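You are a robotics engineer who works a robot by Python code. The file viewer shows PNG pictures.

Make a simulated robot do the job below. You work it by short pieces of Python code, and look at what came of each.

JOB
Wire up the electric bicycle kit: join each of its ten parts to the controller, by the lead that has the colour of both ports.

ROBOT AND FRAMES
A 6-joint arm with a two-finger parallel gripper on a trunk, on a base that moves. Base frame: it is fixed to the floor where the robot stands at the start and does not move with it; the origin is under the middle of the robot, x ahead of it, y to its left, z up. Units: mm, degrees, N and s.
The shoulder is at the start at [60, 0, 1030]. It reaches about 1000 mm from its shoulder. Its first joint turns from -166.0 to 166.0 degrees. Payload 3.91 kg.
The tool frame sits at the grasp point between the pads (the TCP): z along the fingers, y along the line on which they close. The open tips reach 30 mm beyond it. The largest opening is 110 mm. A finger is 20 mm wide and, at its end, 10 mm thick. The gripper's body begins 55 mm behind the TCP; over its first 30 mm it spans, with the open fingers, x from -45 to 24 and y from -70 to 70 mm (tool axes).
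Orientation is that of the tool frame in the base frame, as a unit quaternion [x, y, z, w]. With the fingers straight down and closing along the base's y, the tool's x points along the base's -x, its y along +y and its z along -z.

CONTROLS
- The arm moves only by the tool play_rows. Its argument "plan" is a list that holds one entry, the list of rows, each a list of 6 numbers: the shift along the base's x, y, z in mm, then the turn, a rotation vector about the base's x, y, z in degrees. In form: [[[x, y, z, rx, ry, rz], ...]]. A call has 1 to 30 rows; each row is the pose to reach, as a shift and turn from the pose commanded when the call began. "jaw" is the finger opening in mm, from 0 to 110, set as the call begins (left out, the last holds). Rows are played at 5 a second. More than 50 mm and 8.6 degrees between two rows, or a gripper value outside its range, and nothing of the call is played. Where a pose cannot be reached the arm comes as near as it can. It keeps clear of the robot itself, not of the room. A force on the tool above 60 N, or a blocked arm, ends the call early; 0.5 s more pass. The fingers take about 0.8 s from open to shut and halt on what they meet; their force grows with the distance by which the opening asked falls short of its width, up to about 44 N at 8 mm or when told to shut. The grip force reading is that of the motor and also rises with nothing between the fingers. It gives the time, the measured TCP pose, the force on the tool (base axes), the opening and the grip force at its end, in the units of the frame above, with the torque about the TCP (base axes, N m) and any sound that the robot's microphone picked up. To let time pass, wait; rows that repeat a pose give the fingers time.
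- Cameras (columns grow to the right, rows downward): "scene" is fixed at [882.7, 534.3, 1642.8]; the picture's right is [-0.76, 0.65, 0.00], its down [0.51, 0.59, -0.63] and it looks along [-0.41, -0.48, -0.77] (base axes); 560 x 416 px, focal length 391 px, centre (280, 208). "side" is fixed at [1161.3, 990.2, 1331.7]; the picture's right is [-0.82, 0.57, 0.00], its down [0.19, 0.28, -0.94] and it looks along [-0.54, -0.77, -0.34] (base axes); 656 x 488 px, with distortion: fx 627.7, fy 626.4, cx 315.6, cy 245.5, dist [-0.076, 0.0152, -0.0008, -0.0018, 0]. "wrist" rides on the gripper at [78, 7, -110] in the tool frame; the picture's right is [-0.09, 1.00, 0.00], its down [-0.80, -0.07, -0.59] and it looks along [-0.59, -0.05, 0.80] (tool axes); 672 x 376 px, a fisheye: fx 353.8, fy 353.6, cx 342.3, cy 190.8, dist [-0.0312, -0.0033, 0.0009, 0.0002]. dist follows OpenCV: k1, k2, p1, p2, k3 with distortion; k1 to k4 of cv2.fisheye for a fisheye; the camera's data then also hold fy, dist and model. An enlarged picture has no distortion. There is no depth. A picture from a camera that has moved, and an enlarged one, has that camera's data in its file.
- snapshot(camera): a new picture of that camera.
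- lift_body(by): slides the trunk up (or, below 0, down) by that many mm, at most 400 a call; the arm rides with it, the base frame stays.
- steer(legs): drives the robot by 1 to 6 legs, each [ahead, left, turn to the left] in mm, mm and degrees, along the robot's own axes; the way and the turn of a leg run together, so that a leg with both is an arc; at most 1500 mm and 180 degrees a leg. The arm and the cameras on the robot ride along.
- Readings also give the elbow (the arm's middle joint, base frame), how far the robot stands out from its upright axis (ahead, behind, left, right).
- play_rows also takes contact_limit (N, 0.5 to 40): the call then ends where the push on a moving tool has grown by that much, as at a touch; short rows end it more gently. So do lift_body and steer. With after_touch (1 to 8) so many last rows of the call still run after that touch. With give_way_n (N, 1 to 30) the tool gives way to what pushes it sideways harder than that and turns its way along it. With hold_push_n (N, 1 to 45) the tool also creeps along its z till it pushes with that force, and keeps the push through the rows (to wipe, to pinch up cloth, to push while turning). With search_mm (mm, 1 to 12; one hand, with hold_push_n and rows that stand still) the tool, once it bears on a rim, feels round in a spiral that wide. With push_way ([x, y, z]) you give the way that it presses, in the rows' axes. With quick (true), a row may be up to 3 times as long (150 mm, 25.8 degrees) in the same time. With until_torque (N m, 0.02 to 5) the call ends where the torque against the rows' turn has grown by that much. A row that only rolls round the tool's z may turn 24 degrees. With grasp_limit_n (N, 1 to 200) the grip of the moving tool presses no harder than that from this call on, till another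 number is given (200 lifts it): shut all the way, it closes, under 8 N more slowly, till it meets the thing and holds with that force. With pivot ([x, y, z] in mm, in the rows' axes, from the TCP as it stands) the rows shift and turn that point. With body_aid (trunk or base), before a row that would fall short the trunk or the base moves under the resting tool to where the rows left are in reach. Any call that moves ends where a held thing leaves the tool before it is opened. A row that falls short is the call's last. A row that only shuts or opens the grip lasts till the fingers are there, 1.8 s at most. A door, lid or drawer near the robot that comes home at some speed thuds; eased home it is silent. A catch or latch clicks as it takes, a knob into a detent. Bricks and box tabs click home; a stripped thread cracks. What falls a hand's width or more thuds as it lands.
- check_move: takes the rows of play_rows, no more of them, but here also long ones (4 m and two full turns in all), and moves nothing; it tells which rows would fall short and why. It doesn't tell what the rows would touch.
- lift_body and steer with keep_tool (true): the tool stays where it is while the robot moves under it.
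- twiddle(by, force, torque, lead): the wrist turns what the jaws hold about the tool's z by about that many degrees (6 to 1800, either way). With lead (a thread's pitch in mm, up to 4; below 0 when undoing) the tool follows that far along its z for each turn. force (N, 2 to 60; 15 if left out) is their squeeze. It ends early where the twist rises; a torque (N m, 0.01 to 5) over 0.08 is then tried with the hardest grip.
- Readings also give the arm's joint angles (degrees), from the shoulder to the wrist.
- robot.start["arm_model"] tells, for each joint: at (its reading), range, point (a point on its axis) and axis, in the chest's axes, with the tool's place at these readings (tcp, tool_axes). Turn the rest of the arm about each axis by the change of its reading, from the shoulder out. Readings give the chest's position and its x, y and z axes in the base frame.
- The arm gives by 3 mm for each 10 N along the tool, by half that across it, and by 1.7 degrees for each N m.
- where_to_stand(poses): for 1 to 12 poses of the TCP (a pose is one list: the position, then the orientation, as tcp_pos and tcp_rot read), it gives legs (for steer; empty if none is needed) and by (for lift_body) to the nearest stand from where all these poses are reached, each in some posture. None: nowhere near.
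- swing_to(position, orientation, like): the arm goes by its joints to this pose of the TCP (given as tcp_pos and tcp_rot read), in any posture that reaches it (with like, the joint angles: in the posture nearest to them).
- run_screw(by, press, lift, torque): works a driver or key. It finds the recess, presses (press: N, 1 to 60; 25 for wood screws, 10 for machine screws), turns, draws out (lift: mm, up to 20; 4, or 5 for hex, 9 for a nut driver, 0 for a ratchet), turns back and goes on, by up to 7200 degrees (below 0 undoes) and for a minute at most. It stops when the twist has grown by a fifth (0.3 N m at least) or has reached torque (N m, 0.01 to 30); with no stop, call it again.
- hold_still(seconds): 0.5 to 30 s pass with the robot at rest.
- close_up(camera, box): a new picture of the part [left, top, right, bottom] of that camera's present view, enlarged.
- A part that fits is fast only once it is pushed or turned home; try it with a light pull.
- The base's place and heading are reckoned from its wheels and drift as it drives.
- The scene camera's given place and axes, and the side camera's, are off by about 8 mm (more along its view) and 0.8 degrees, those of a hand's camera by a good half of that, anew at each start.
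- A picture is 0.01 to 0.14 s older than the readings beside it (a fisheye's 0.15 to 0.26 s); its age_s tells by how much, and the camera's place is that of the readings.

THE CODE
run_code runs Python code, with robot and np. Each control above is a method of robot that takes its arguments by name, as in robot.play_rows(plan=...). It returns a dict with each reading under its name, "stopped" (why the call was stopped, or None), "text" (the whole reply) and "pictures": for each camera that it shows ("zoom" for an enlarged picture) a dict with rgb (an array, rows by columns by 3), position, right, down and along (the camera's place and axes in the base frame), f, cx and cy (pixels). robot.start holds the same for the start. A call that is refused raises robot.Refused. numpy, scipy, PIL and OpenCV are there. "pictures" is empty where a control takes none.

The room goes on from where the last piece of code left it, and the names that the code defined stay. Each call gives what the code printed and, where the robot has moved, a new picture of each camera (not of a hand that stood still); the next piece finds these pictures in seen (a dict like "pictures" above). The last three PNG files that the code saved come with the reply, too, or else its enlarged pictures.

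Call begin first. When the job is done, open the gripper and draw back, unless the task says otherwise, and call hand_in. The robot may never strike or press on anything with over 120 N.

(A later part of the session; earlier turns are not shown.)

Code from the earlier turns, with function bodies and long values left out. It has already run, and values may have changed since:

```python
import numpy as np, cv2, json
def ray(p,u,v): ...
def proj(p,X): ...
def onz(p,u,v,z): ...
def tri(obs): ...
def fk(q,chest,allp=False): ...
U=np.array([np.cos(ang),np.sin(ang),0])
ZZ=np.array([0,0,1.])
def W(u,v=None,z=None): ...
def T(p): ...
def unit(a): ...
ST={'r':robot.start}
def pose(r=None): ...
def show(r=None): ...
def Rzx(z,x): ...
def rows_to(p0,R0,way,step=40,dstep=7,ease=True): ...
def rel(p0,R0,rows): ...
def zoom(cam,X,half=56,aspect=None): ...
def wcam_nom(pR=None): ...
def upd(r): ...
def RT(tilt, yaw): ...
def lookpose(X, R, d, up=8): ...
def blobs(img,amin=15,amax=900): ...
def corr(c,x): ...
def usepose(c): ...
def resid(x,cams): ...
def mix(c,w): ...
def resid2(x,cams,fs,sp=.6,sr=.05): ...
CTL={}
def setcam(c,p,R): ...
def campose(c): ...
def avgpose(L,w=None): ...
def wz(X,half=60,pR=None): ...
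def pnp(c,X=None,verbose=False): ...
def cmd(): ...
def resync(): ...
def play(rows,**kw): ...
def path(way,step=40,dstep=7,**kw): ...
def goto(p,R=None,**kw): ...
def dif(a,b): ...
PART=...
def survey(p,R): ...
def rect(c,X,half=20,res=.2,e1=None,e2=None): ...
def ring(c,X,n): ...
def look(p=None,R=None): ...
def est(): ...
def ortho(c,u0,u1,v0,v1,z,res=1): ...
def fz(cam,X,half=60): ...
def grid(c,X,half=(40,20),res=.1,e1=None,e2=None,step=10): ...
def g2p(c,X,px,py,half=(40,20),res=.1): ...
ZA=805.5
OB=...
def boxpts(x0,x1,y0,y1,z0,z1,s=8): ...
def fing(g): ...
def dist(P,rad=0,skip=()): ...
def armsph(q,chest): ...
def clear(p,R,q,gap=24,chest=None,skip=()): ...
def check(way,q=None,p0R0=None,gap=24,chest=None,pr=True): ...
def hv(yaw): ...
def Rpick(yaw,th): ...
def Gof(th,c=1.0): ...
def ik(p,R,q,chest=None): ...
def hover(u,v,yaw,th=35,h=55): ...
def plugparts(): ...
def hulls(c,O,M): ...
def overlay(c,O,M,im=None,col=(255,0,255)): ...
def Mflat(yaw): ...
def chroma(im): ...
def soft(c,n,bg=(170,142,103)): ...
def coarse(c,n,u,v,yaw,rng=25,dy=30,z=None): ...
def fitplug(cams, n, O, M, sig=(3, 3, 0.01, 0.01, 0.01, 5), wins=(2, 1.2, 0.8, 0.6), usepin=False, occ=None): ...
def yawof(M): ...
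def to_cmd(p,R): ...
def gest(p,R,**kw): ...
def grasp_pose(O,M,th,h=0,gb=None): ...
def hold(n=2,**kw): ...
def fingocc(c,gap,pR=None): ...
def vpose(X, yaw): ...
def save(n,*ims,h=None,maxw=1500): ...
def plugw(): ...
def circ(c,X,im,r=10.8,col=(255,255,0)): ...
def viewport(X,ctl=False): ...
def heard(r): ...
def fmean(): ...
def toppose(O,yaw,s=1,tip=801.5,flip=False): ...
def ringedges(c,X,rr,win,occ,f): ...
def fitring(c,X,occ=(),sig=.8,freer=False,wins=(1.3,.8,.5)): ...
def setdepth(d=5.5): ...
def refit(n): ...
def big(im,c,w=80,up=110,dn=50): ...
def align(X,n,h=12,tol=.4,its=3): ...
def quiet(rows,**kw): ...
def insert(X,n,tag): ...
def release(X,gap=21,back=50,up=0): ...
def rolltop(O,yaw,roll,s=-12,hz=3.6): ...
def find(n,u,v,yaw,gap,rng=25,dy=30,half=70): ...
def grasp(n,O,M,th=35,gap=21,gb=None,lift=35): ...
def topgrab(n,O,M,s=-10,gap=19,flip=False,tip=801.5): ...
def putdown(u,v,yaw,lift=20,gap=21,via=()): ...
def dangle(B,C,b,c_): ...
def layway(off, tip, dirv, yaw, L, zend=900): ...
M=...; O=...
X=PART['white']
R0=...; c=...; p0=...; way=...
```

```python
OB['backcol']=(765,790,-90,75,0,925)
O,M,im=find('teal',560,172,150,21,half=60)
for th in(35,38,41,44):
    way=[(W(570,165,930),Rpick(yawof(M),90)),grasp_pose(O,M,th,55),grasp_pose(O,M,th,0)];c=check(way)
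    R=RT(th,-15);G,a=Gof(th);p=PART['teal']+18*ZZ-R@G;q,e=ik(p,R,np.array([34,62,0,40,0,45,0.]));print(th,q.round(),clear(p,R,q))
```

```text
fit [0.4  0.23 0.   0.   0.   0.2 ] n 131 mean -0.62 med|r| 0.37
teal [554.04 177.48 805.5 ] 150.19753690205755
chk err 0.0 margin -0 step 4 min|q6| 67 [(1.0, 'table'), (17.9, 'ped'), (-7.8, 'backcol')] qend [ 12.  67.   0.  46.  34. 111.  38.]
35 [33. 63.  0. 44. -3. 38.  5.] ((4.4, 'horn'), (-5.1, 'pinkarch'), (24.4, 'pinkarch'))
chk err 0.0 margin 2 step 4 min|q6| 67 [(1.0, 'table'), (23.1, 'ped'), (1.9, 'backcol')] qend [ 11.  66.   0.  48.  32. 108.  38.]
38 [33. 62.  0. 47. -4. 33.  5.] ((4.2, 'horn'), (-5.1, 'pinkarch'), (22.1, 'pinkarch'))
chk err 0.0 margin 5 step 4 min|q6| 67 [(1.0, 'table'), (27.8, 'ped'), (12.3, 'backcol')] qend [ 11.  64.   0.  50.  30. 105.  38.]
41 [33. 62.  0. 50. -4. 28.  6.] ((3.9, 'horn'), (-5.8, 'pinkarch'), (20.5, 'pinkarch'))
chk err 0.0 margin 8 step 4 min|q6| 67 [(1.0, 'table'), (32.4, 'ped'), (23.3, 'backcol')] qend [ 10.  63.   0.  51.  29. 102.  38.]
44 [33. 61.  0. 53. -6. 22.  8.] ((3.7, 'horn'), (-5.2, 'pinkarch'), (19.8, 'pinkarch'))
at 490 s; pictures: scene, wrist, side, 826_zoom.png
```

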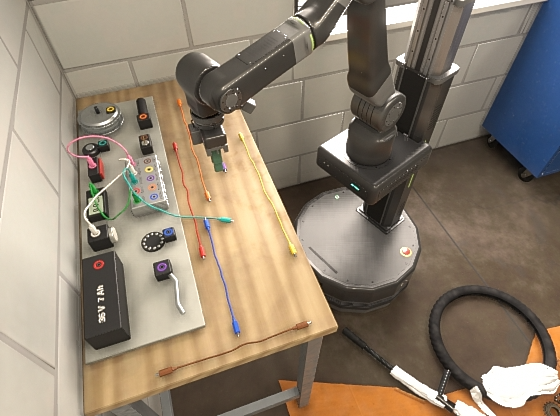

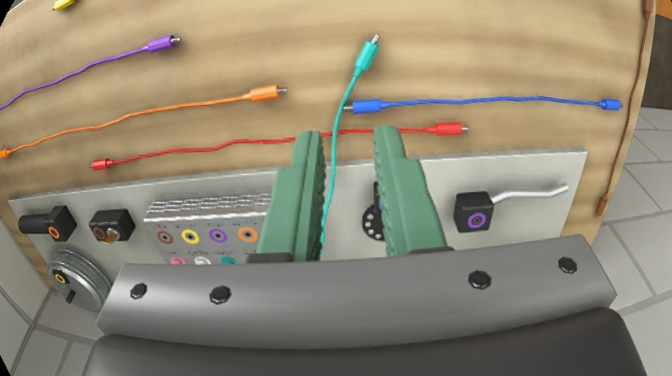

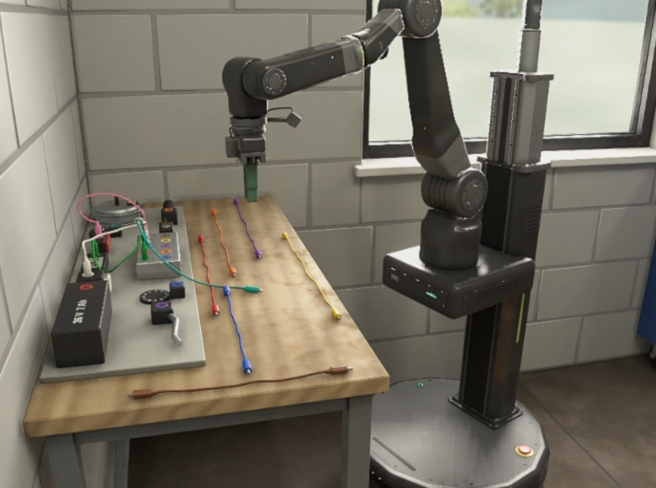

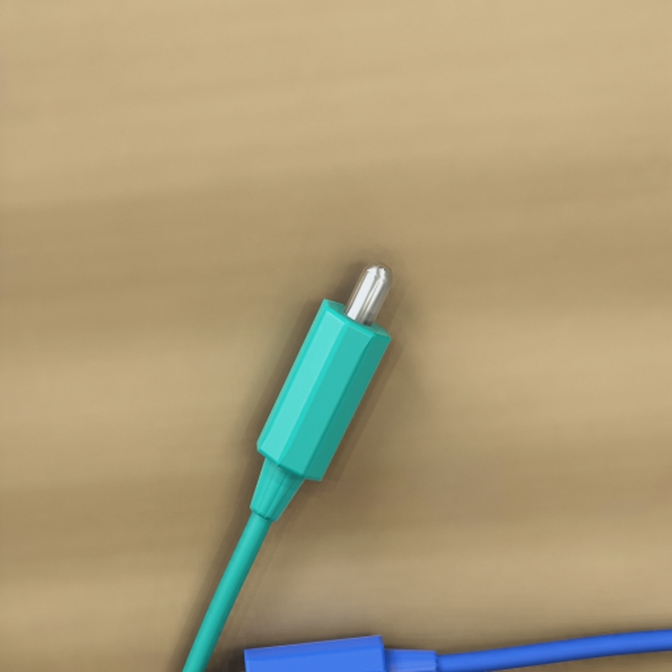

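```python
way=[(W(570,165,930),Rpick(yawof(M),90)),grasp_pose(O,M,42,50)];c=check(way)
if c['ok']:
    path(way,step=25);O,M,im2=find('teal',563,172,150,21);grasp('teal',O,M,th=42,gap=21,gb=18.5)
```

```text
chk err 0.0 margin 6 step 4 min|q6| 67 [(51.0, 'table'), (66.5, 'ped'), (53.2, 'backcol')] qend [ 11.  60.   0.  49.  30. 109.  40.]
fit [-1.06  0.17  0.    0.    0.    0.16] n 121 mean -0.24 med|r| 0.23
teal [553.19 176.89 805.5 ] 150.16100899260215
chk err 0.1 margin 6 step 1 min|q6| 104 [(0.3, 'table'), (29.8, 'ped'), (16.8, 'backcol')] qend [ 11.  63.   0.  51.  30. 104.  38.]
fit [ 0.41 -0.23  0.    0.    0.    0.01] n 123 mean -0.25 med|r| 0.29
STOPPED stopped in row 7: the force on the tool changed by as much a
corner z 800.0 F [-0.05  0.41  0.2 ]
fit [-0.59 -0.31  0.42 -0.    0.    0.07] n 122 mean 0.03 med|r| 0.46
in hand before [ 5.92 -1.33 39.08] [ 0.67 -0.    0.74] depth 5.78
gap 11.1 43.9
t 501.2 uvz [581.85 161.01 862.9 ] z [-0.65  0.37 -0.67] x [-0.58  0.34  0.74] F [ 0.58  0.44 -0.3 ] gap 11.1 43.5 q [10.8, 60.5, 0.0, 50.0, 30.2, 107.3, 39.4] stop None
fit [ 0.2   0.07 -0.   -0.   -0.    0.19] n 40 mean 0.30 med|r| 0.20
IH [ 5.84  0.03 39.41] [ 0.67 -0.    0.74] depth 5.50
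at 501 s; pictures: scene, wrist, side, a.png
```

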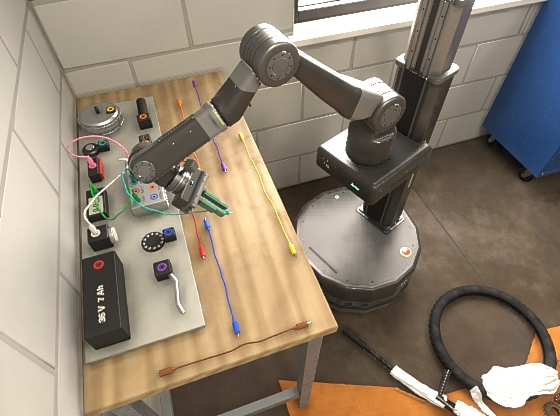

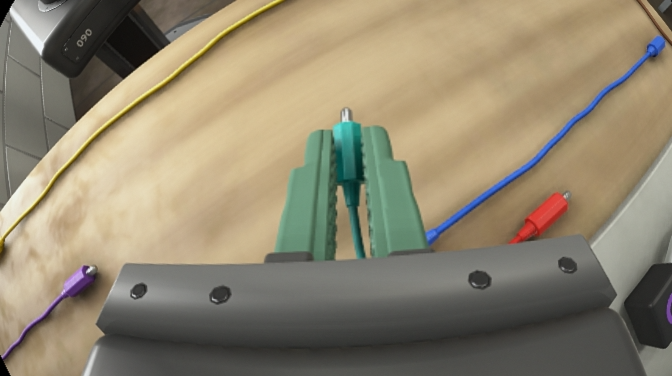

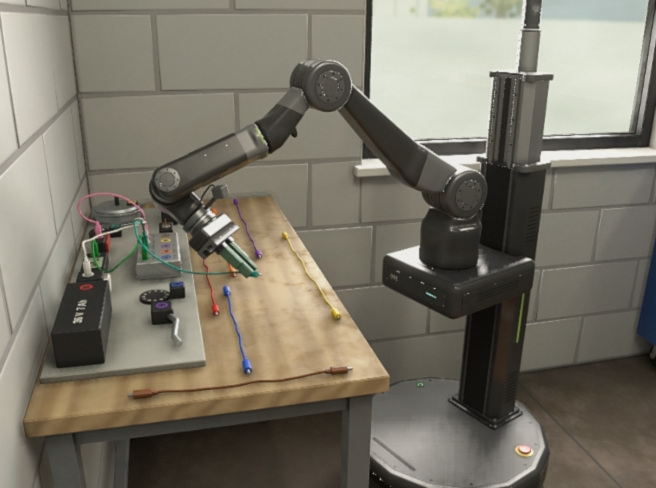

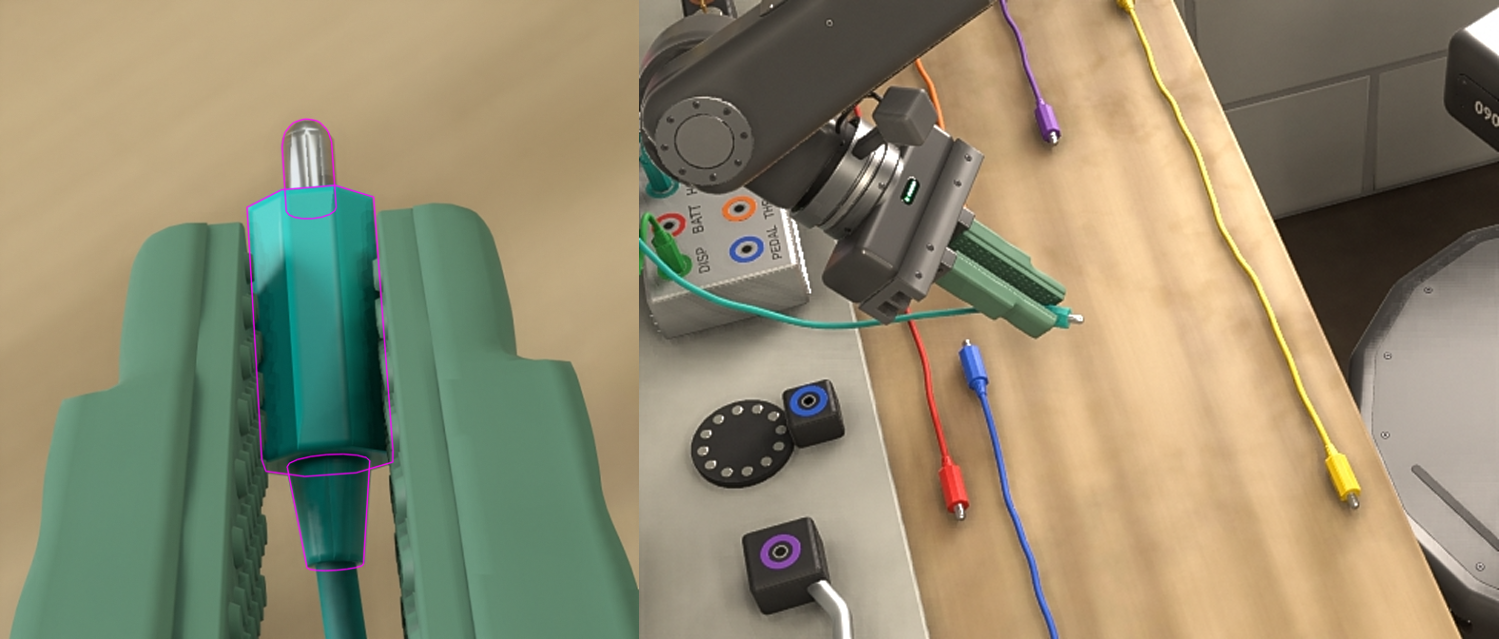

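```python
def align(X,n,h=12,tol=.55,its=4):
    for it in range(its):
        upd(robot.hold_still(seconds=.5));look();O,M=plugw();A=wz(O,70,est())
        dx=fitring(A,X,hulls(A,O,M)+fingocc(A,12));err=O-(X+dx);print('err',T(err),'axis',T(M[:,0]))
        if np.hypot(*err[:2])<tol or it==its-1: break
        p0,R0=cmd();quiet([(p0-err*[.7,.7,0]-ZZ*(err[2]-h),R0)]*2)
    B=fz('side',X+ZZ*20,55);C=fz('scene',X+ZZ*20,75)
    im=B['rgb'].copy();uv=proj(B,np.array([X-ZZ*5,X+ZZ*45]));im=big(im,proj(B,X));uv=(uv-proj(B,X)+[79.5,109.5])*4+1.5
    cv2.line(im,tuple(np.round(uv[0]).astype(int)),tuple(np.round(uv[1]).astype(int)),(255,0,255),1)
    save('a',circ(A,X+dx,overlay(A,O,M)),im,C)
    ST['h']=err[2];return err
X=PART['teal']
way=[vpose(W(630,140,960),-35),vpose(W(710,90,1045),-15),vpose(W(815,50,1075),0),vpose(W(860,-80,1050),8),vpose(W(858,-205,965),15),vpose(X+ZZ*60,15),vpose(X+ZZ*14,15)]
c=check(way,gap=12)
if c['ok']:
    path(way[:3],step=18,dstep=6);show();B=fz('side',W(780,-50,960),130);path(way[3:-1],step=14,contact_limit=4);show();save('b',B,fz('side',W(830,-100,920),90))
    if not ST['r']['stopped']: path(way[-1:],step=7,contact_limit=4);show();align(X,'teal')
```

```text
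chk err 0.0 margin 8 step 8 min|q6| 41 [(17.9, 'horn'), (30.5, 'pinkarch'), (58.1, 'backcol')] qend [ 41.  63.   0.  37.  31.  47. -49.]
t 508.3 uvz [ 792.46   48.02 1107.8 ] z [ 0.67 -0.   -0.74] x [-0.74 -0.   -0.67] F [-0.51 -0.63  0.6 ] gap 11.1 44.3 q [12.4, 39.7, 0.0, 52.0, -8.2, 46.8, 12.0] stop None
t 523.5 uvz [ 832.18 -228.85  932.1 ] z [ 0.64  0.17 -0.75] x [-0.72 -0.19 -0.66] F [-0.26  0.11  0.5 ] gap 11.1 43.6 q [40.4, 60.7, 0.0, 35.4, 28.6, 51.0, -45.7] stop None
t 525.8 uvz [ 832.22 -228.41  885.4 ] z [ 0.64  0.17 -0.75] x [-0.72 -0.19 -0.67] F [ 0.13 -0.06  1.  ] gap 11.1 44.1 q [40.5, 63.2, 0.0, 37.7, 30.7, 46.8, -49.0] stop None
ring shift [-0.25  0.    1.59] bias [0.08 0.   0.  ] n 161 med 0.33
err [-0.08 -0.97 13.1 ] axis [-0. -0. -1.]
ring shift [-0.71 -0.3   0.66] bias [0.06 0.   0.  ] n 156 med 0.36
err [ 0.45 -0.18 11.75] axis [-0. -0. -1.]
at 527 s; pictures: scene, wrist, side, b.png, a.png
```

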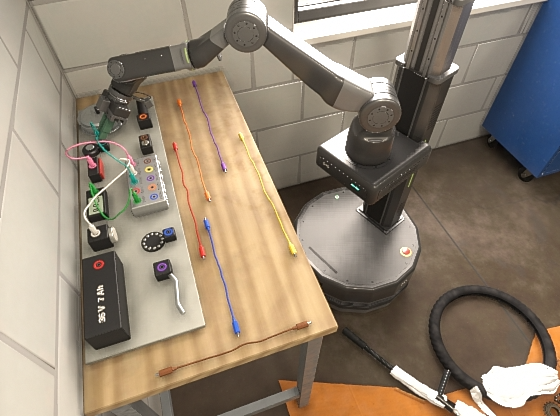

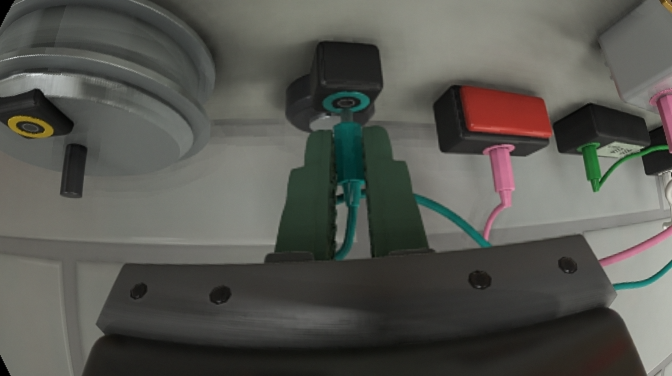

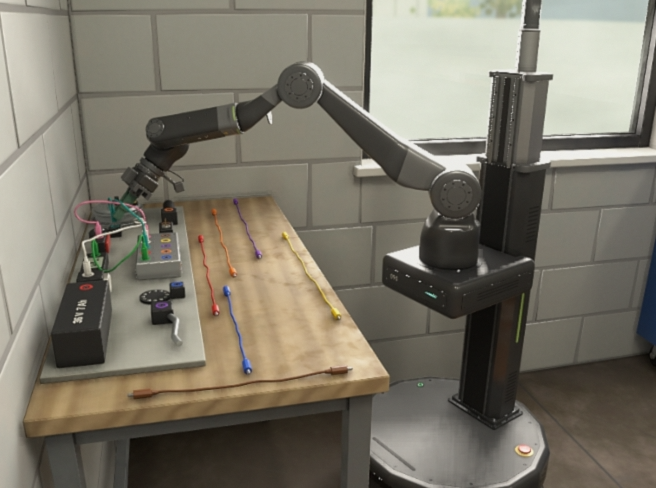

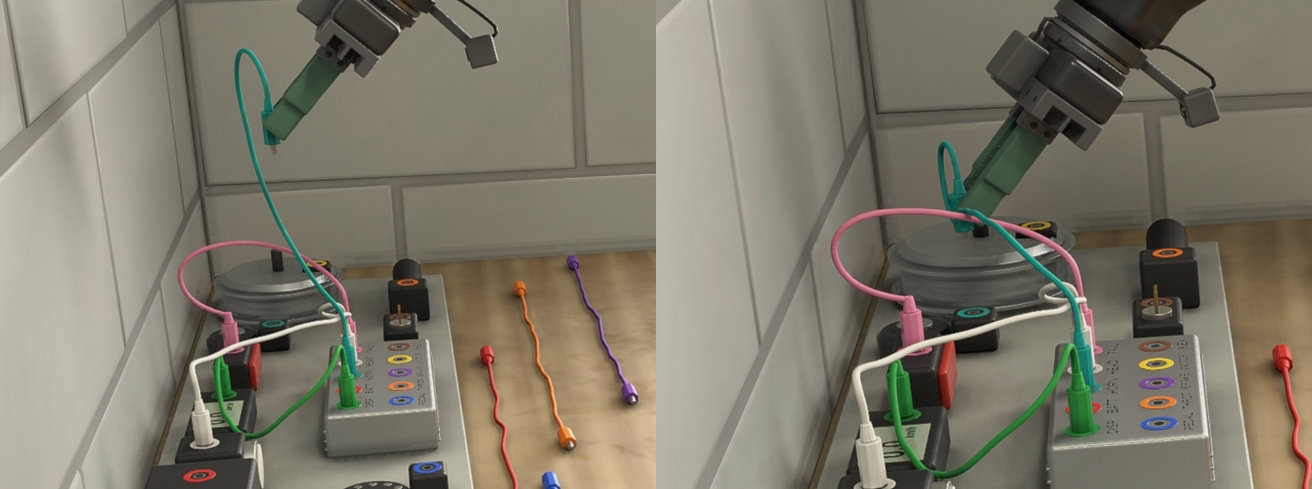

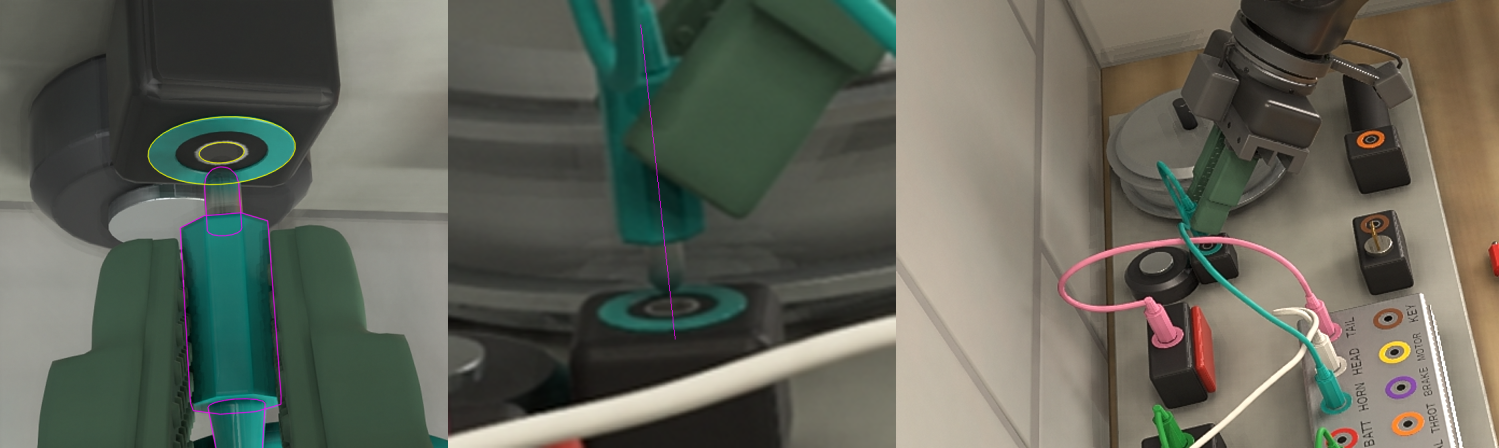

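```python
if insert(X,'teal','teal_p'):
    release(X,gap=21,back=70)
    p0,R0=cmd();p,R=toppose(W(645,-182,ZA),-90,-10)
    way=[(p0-R0[:,2]*30+ZZ*50,R0),(W(660,-200,1000),RT(0,40)),(p+ZZ*90,R)];c=check(way)
    if c['ok']:
        path(way,jaw=21);O,M,im=find('red',645,-172,-90,21);save('b',im,fz('scene',W(780,-50,850),90))
```

```text
9.8 [0.65 0.25 0.3 ] [] | 7.8 [-0.07  0.19  1.1 ] [] | 5.8 [-0.27  0.97  3.  ] [] | 3.8 [-1.26  0.48  4.2 ] [] | 1.8 [-1.98  0.95  5.3 ] [] | -0.2 [-1.89  0.45  8.5 ] [] | -2.2 [-1.27  0.79 10.5 ] [] | -3.4 [-2.43  1.85 11.4 ] [] | -4.6 [-1.87  0.67  8.8 ] ['heard: snap'] | 
pull [-0.37  1.79  2.8 ] [] pull [-0.35  0.62  0.8 ] [] pull [-1.31  0.35 -5.6 ] [] seat [-0.26 -0.36  1.06]
[]
t 542.7 uvz [ 786.88 -240.09  921.  ] z [ 0.65  0.17 -0.74] x [-0.72 -0.19 -0.67] F [-0.46  0.36 -0.5 ] gap 21.1 0.0 q [42.9, 55.9, 0.0, 45.9, 32.8, 47.0, -52.7] stop None
chk err 0.1 margin 29 step 4 min|q6| 47 [(59.0, 'motor'), (62.4, 'pinkarch'), (118.2, 'pinkarch')] qend [  33.   47.    0.   59.   -0.   73. -102.]
fit [ 0.77  0.04  0.   -0.    0.    0.05] n 117 mean -0.25 med|r| 0.46
red [ 644.54 -181.27  805.5 ] -89.94732975520567
at 547 s; pictures: scene, wrist, side, a.png, b.png
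```

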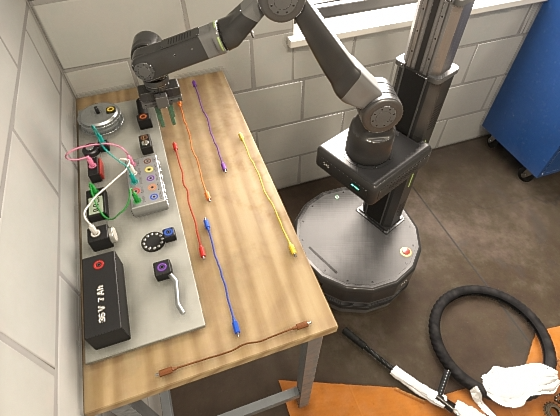

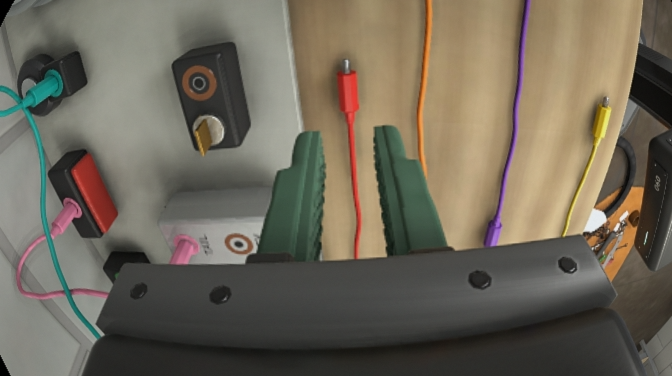

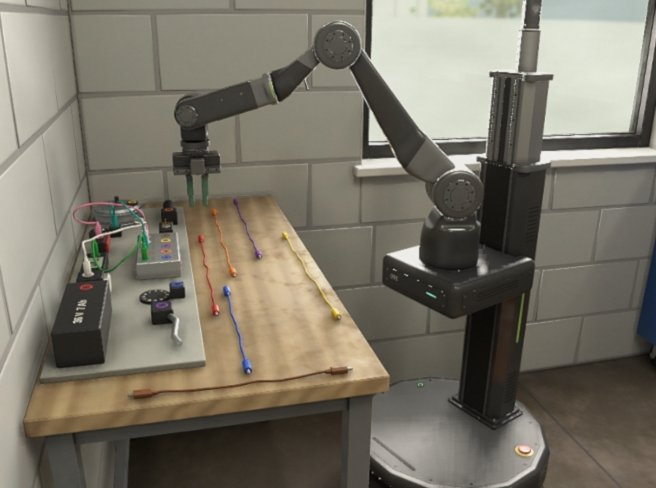

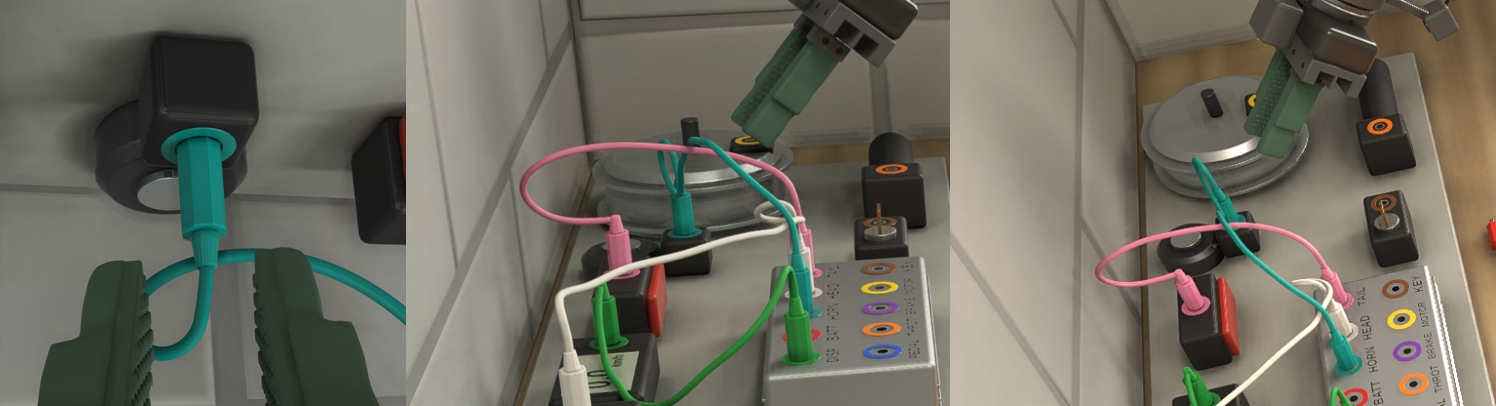

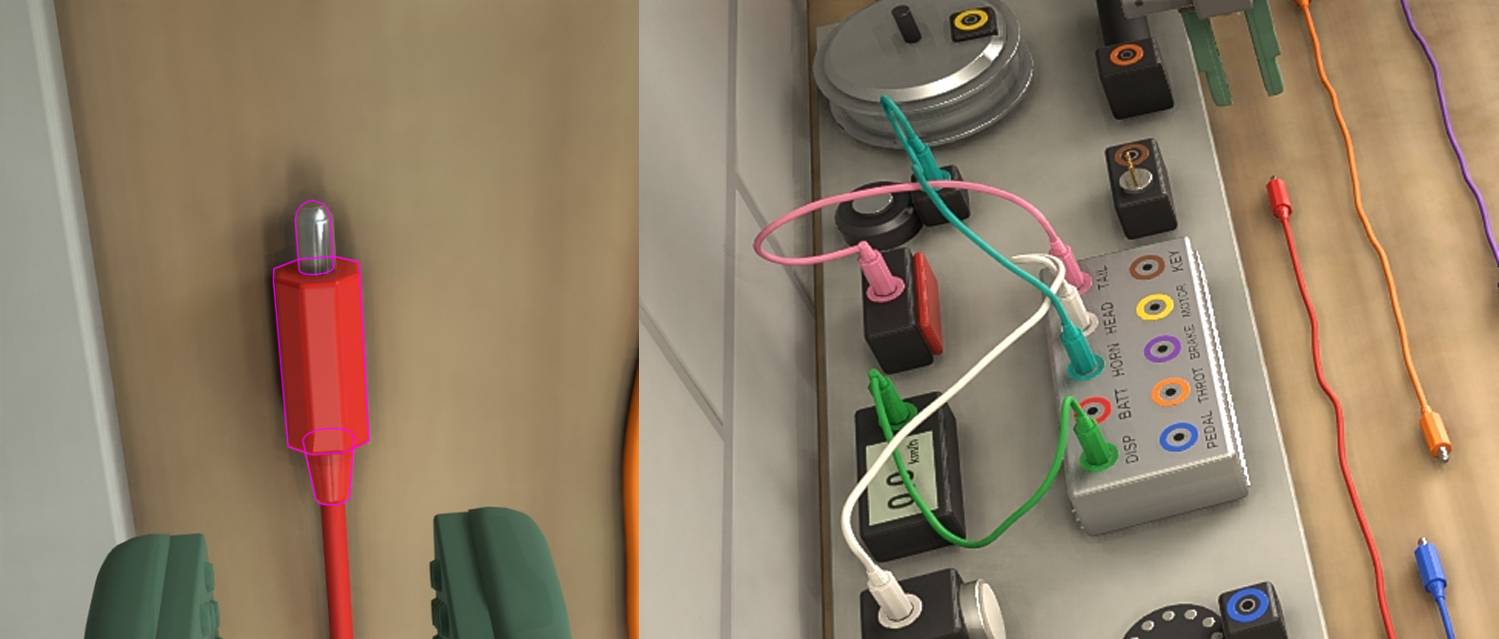

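```python
if topgrab('red',O,M,s=-12,gap=20) and putdown(553,-168,-102,lift=45):
    way=[hover(557,-150,-102,35,60)];c=check(way)
    if c['ok']:
        path(way,step=25);O,M,im2=find('red',555,-157,-102,21);save('a',im2,fz('scene',W(620,50,830),100))
```

```text
chk err 0.0 margin 42 step 2 min|q6| 63 [(1.9, 'table'), (22.1, 'key'), (76.0, 'key')] qend [  33.   54.    0.   64.   -0.   63. -101.]
fit [ 0.25  0.27  0.   -0.   -0.    0.  ] n 103 mean -0.06 med|r| 0.43
t 551.9 uvz [ 645.9 -168.1  830.5] z [ 0.  0. -1.] x [-0. -1. -0.] F [ 0.4  -0.49  0.  ] gap 20.2 0.0 q [33.0, 53.5, 0.0, 63.7, 0.1, 62.6, -101.7] stop None
gap 11.1 44.2
chk err 0.0 margin 47 step 4 min|q6| 54 [(10.0, 'table'), (36.6, 'key'), (86.8, 'pinkarch')] qend [ 34.  44.   0.  82.  -0.  54. -90.]
STOPPED stopped in row 7: the force on the tool changed by as much a
t 559.5 uvz [ 556.37 -156.28  830.5 ] z [-0.  0. -1.] x [-0.21 -0.98 -0.  ] F [ 0.14 -0.37  0.6 ] gap 11.1 44.0 q [33.9, 44.5, 0.0, 82.0, 0.2, 53.4, -90.8] stop stopped in row 7: the force on the tool changed by as much as was asked; the commanded pose now lies on the row's line, as far along as the tool got
chk err 0.0 margin 40 step 5 min|q6| 58 [(46.7, 'table'), (74.5, 'ctl'), (113.9, 'table')] qend [ 16.  49.   0.  89. -54.  75. -42.]
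fit [-1.41  0.19  0.   -0.    0.   -0.13] n 119 mean -0.06 med|r| 0.34
red [ 553.65 -169.07  805.5 ] -102.1310119158948
at 564 s; pictures: scene, wrist, side, a.png
```

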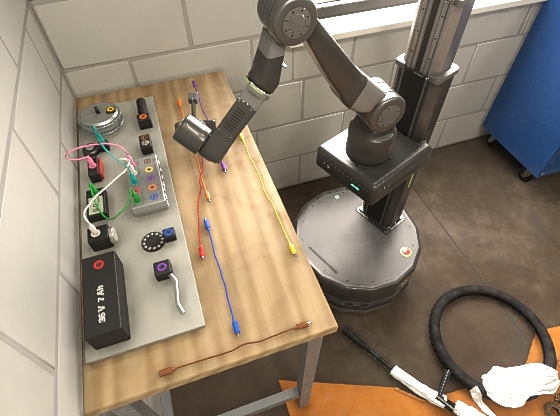

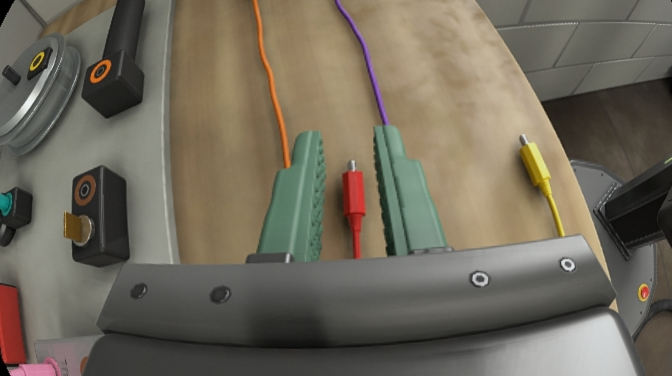

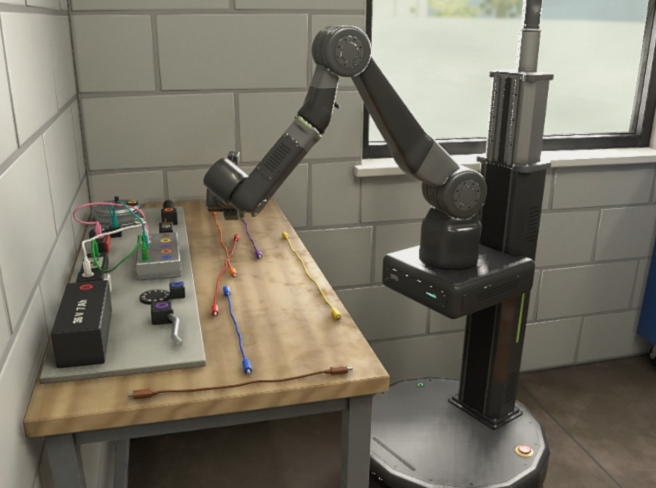

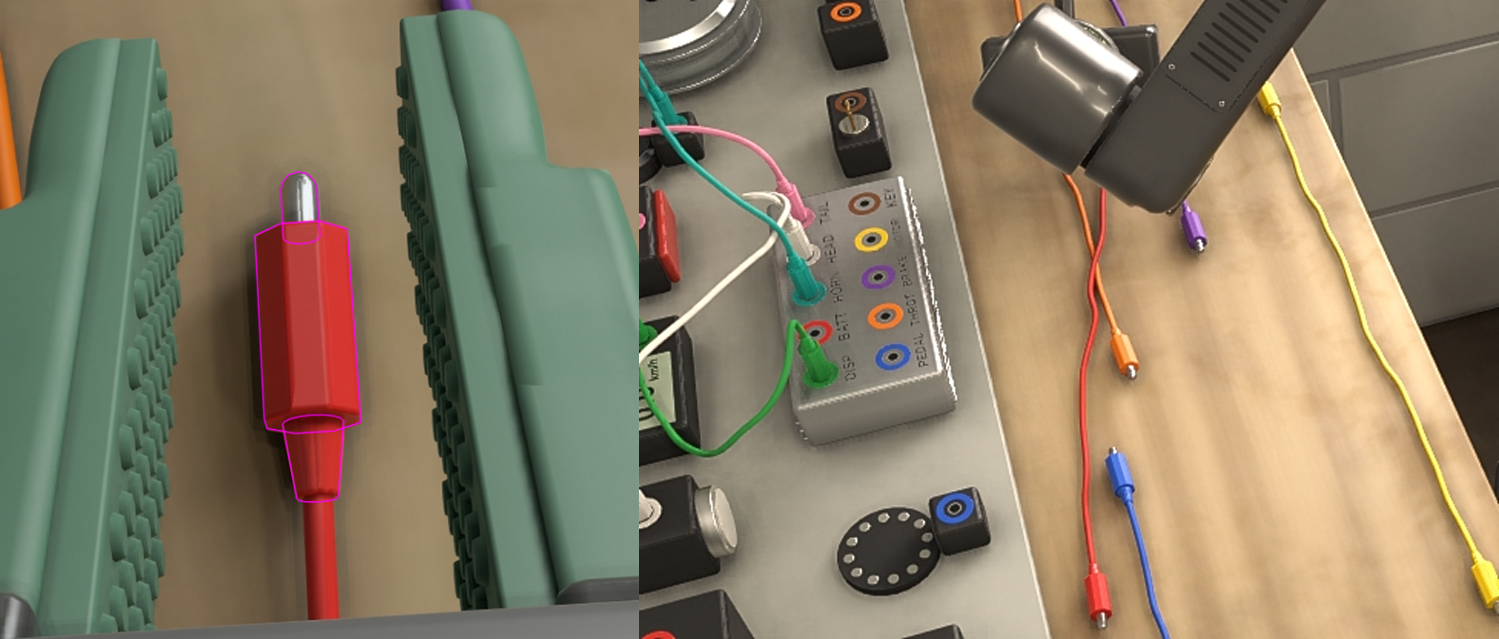

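```python
if grasp('red',O,M):
    way=[vpose(W(575,-65,900),78),vpose(W(610,60,1080),70),vpose(W(610,130,1200),65),vpose(W(555,210,1190),70)]
    c=check(way,gap=12)
    if c['ok']:
        path(way,step=20,dstep=5);upd(robot.hold_still(seconds=4));look();show()
        B=fz('side',W(560,250,870),110);C=fz('scene',W(560,250,870),94);save('a',B,C,h=488)
```

```text
chk err 0.1 margin 40 step 2 min|q6| 71 [(0.6, 'table'), (23.0, 'table'), (53.8, 'table')] qend [ 16.  55.   0.  89. -56.  71. -36.]
fit [ 1.11  0.99 -0.   -0.    0.   -0.05] n 122 mean 0.09 med|r| 0.29
STOPPED stopped in row 7: the force on the tool changed by as much a
corner z 800.0 F [ 1.19 -0.29  0.5 ]
fit [ 0.35 -1.26  0.34 -0.    0.   -0.08] n 120 mean -0.02 med|r| 0.43
in hand before [ 3.81  0.15 39.94] [0.57 0.   0.82] depth 5.66
gap 10.9 44.1
t 572.0 uvz [ 560.63 -135.75  861.2 ] z [-0.17 -0.8  -0.57] x [-0.12 -0.56  0.82] F [0.06 0.13 0.2 ] gap 10.9 44.0 q [16.4, 51.7, 0.0, 89.0, -55.2, 72.9, -39.2] stop None
fit [ 0.   -0.15 -0.   -0.   -0.   -0.15] n 37 mean 0.46 med|r| 0.44
IH [ 3.68  0.25 40.04] [0.57 0.   0.82] depth 5.50
chk err 0.0 margin 25 step 4 min|q6| 61 [(37.8, 'table'), (64.6, 'ctl'), (98.6, 'table')] qend [  6.  18.   0.  57.  28.  84. -52.]
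t 586.3 uvz [ 548.57  192.61 1224.6 ] z [ 0.19  0.54 -0.82] x [-0.28 -0.77 -0.57] F [-0.22  0.56 -1.5 ] gap 10.9 43.7 q [6.5, 17.8, 0.0, 56.5, 28.3, 84.8, -52.6] stop None
at 586 s; pictures: scene, wrist, side, a.png
```

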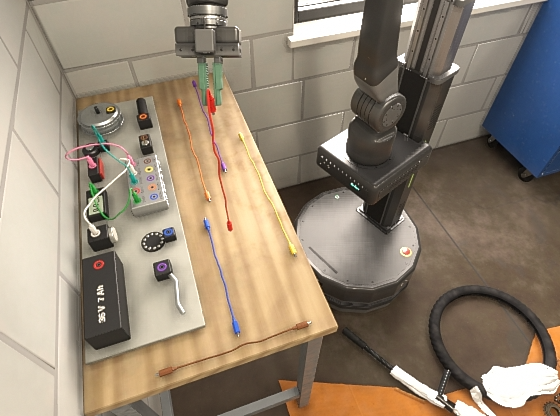

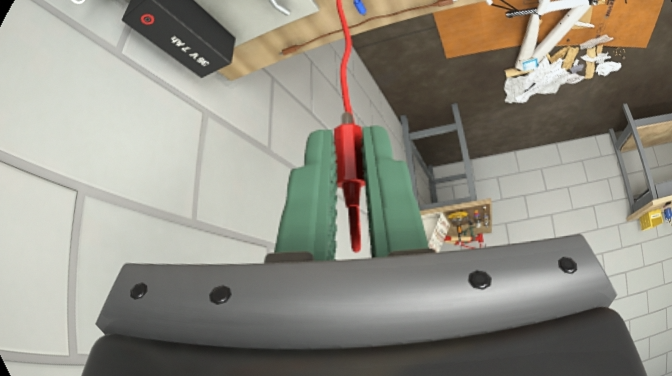

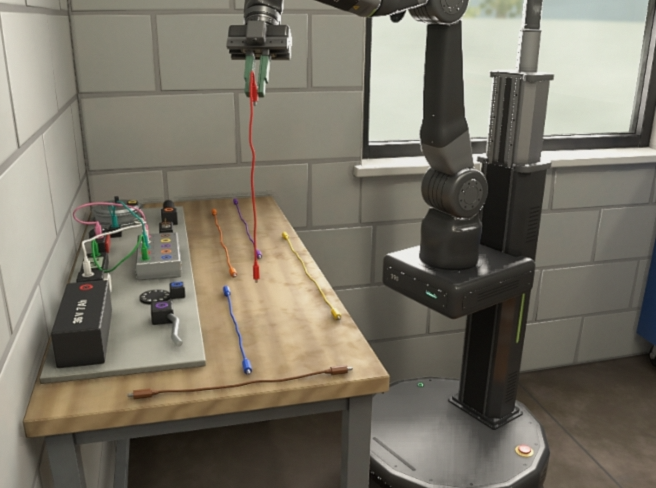

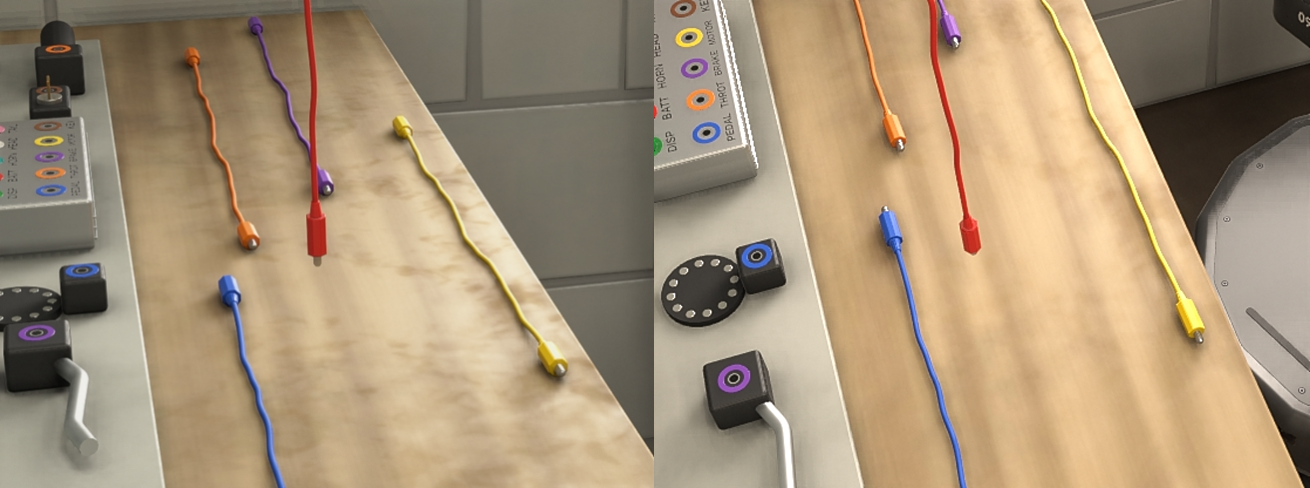

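```python
off=dangle(B,C,(318,266),(973,258))
w1,pts=layway(off,(558,258),(0,-1),70,290,900);print(np.array(pts))
X=CTL['red']
w2=[vpose(W(640,-65,915),45),vpose(W(710,-22,915),18),vpose(W(750,22,910),3),vpose(X+ZZ*45,0),vpose(X+ZZ*14,0)]
c=check(w1+w2,gap=12)
if c['ok']:
    path(w1[:1],step=12);upd(robot.hold_still(seconds=2));path(w1[1:],step=14)
    path(w2[:-1],step=16,dstep=5);show();save('b',fz('scene',W(680,100,830),90));path(w2[-1:],step=7,contact_limit=4);show();align(X,'red')
```

```text
tip [566.93 248.99 854.48] [0.11 0.11] off [  11.46   39.07 -335.72]
[[ 546.54  218.93 1157.22]
 [ 546.54  215.93 1137.22]
 [ 546.54  183.93 1121.22]
 [ 546.54   87.27 1107.18]
 [ 546.54   22.07 1067.47]
 [ 546.54  -28.34 1015.18]
 [ 546.54  -60.19  956.04]
 [ 546.54  -71.07  900.  ]]
chk err 0.0 margin 30 step 10 min|q6| 27 [(-12.2, 'backcol'), (40.8, 'backcol'), (69.0, 'backcol')] qend [ 14.  47.   0.  72. -10.  27.  14.]
t 601.7 uvz [756.17  29.87 932.  ] z [ 0.57  0.   -0.82] x [-0.82 -0.   -0.57] F [ 0.24 -0.34  0.4 ] gap 10.9 43.6 q [14.1, 44.8, 0.0, 70.1, -7.7, 30.6, 12.4] stop None
t 603.3 uvz [754.41  28.33 899.9 ] z [ 0.57  0.   -0.82] x [-0.82 -0.   -0.57] F [ 0.85  0.01 -0.9 ] gap 10.9 43.8 q [14.1, 47.1, 0.0, 71.7, -8.6, 26.8, 13.4] stop None
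ring shift [ 0.59 -0.42 -0.16] bias [ 0.36 -0.    0.  ] n 161 med 0.46
err [-0.08  0.78 14.43] axis [-0.  0. -1.]
ring shift [ 0.08 -0.1  -0.72] bias [ 0.3 -0.   0. ] n 154 med 0.44
err [-0.07  0.05 11.44] axis [-0.  0. -1.]
at 605 s; pictures: scene, wrist, side, b.png, a.png
```

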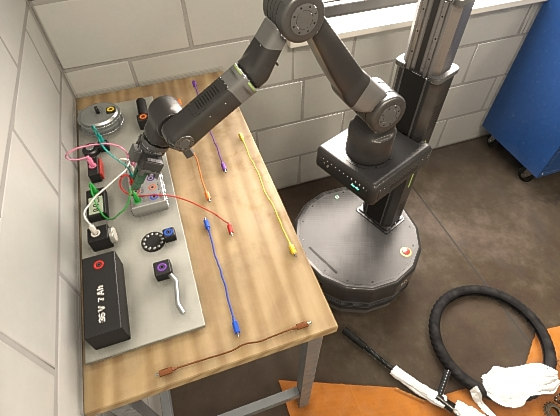

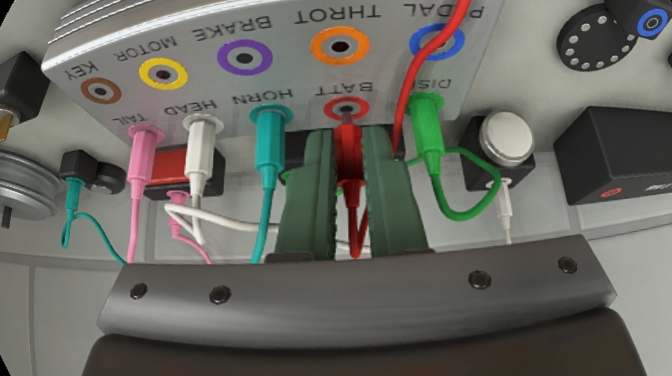

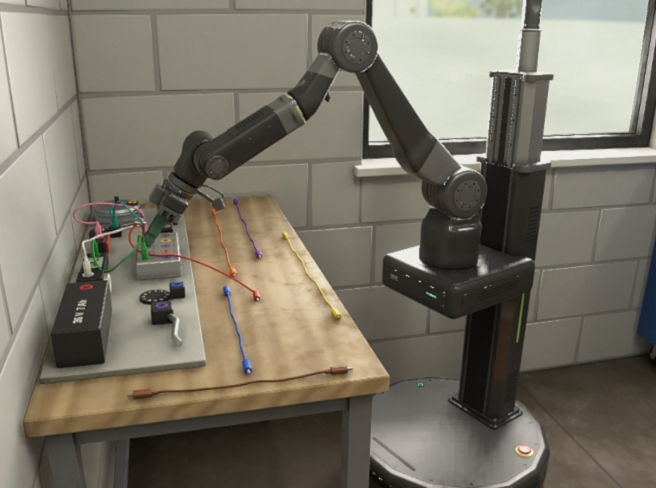

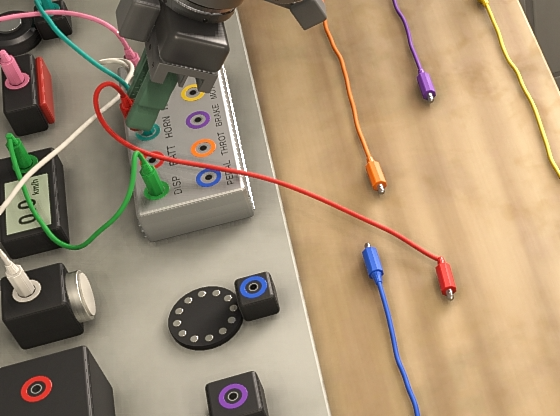

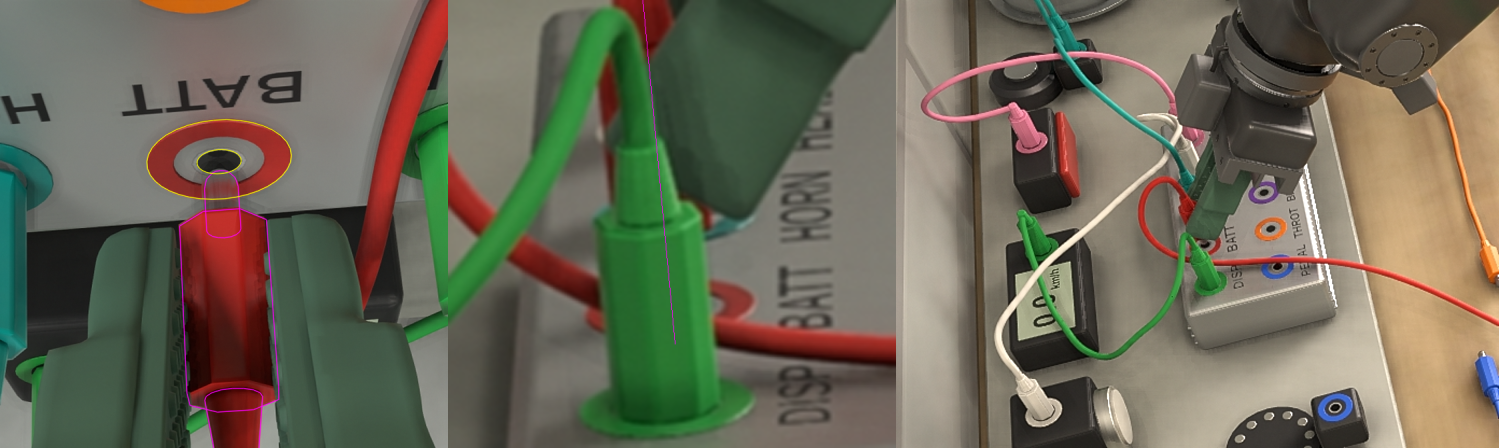

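```python
if insert(X,'red','red_c'):
    release(X,gap=18,back=65)
    p0,R0=cmd();way=[(p0-R0[:,2]*20+ZZ*50,R0),(W(570,200,980),Rpick(110,80)),hover(560,232,90,35,70)];c=check(way)
    if c['ok']:
        path(way,jaw=21);O,M,im=find('red',558,240,90,21);save('b',im,fz('scene',W(680,120,830),90))
```

```text
9.4 [ 0.19  0.07 -0.4 ] [] | 7.4 [-0.01 -1.08  0.9 ] [] | 5.4 [ 0.06 -1.26  2.9 ] [] | 3.4 [-0.95 -0.05  6.  ] [] | 1.4 [-0.59 -0.98  7.6 ] [] | -0.6 [-2.05 -0.8   9.2 ] [] | -2.6 [-0.9  -0.99  8.5 ] [] | -3.8 [-1.44 -0.99  9.6 ] ['heard: snap'] | 
pull [-0.29  0.21  2.6 ] [] pull [ 0.29 -0.21 -0.3 ] [] pull [ 0.51  0.63 -2.9 ] [] seat [0.9  0.03 0.47]
[]
t 619.2 uvz [717.92  28.66 941.7 ] z [ 0.57  0.   -0.82] x [-0.82 -0.   -0.57] F [0.11 0.26 0.3 ] gap 18.1 0.1 q [13.7, 40.1, 0.0, 77.0, -8.6, 28.6, 13.7] stop None
chk err 0.0 margin 39 step 5 min|q6| 29 [(28.1, 'backcol'), (93.4, 'table'), (124.1, 'table')] qend [15. 43.  0. 80. 62. 67. 65.]
fit [ 1.28 -0.05 -0.    0.   -0.    0.98] n 54 mean 0.22 med|r| 0.39
red [562.43 228.03 805.5 ] 87.98257023015113
at 625 s; pictures: scene, wrist, side, a.png, b.png
```

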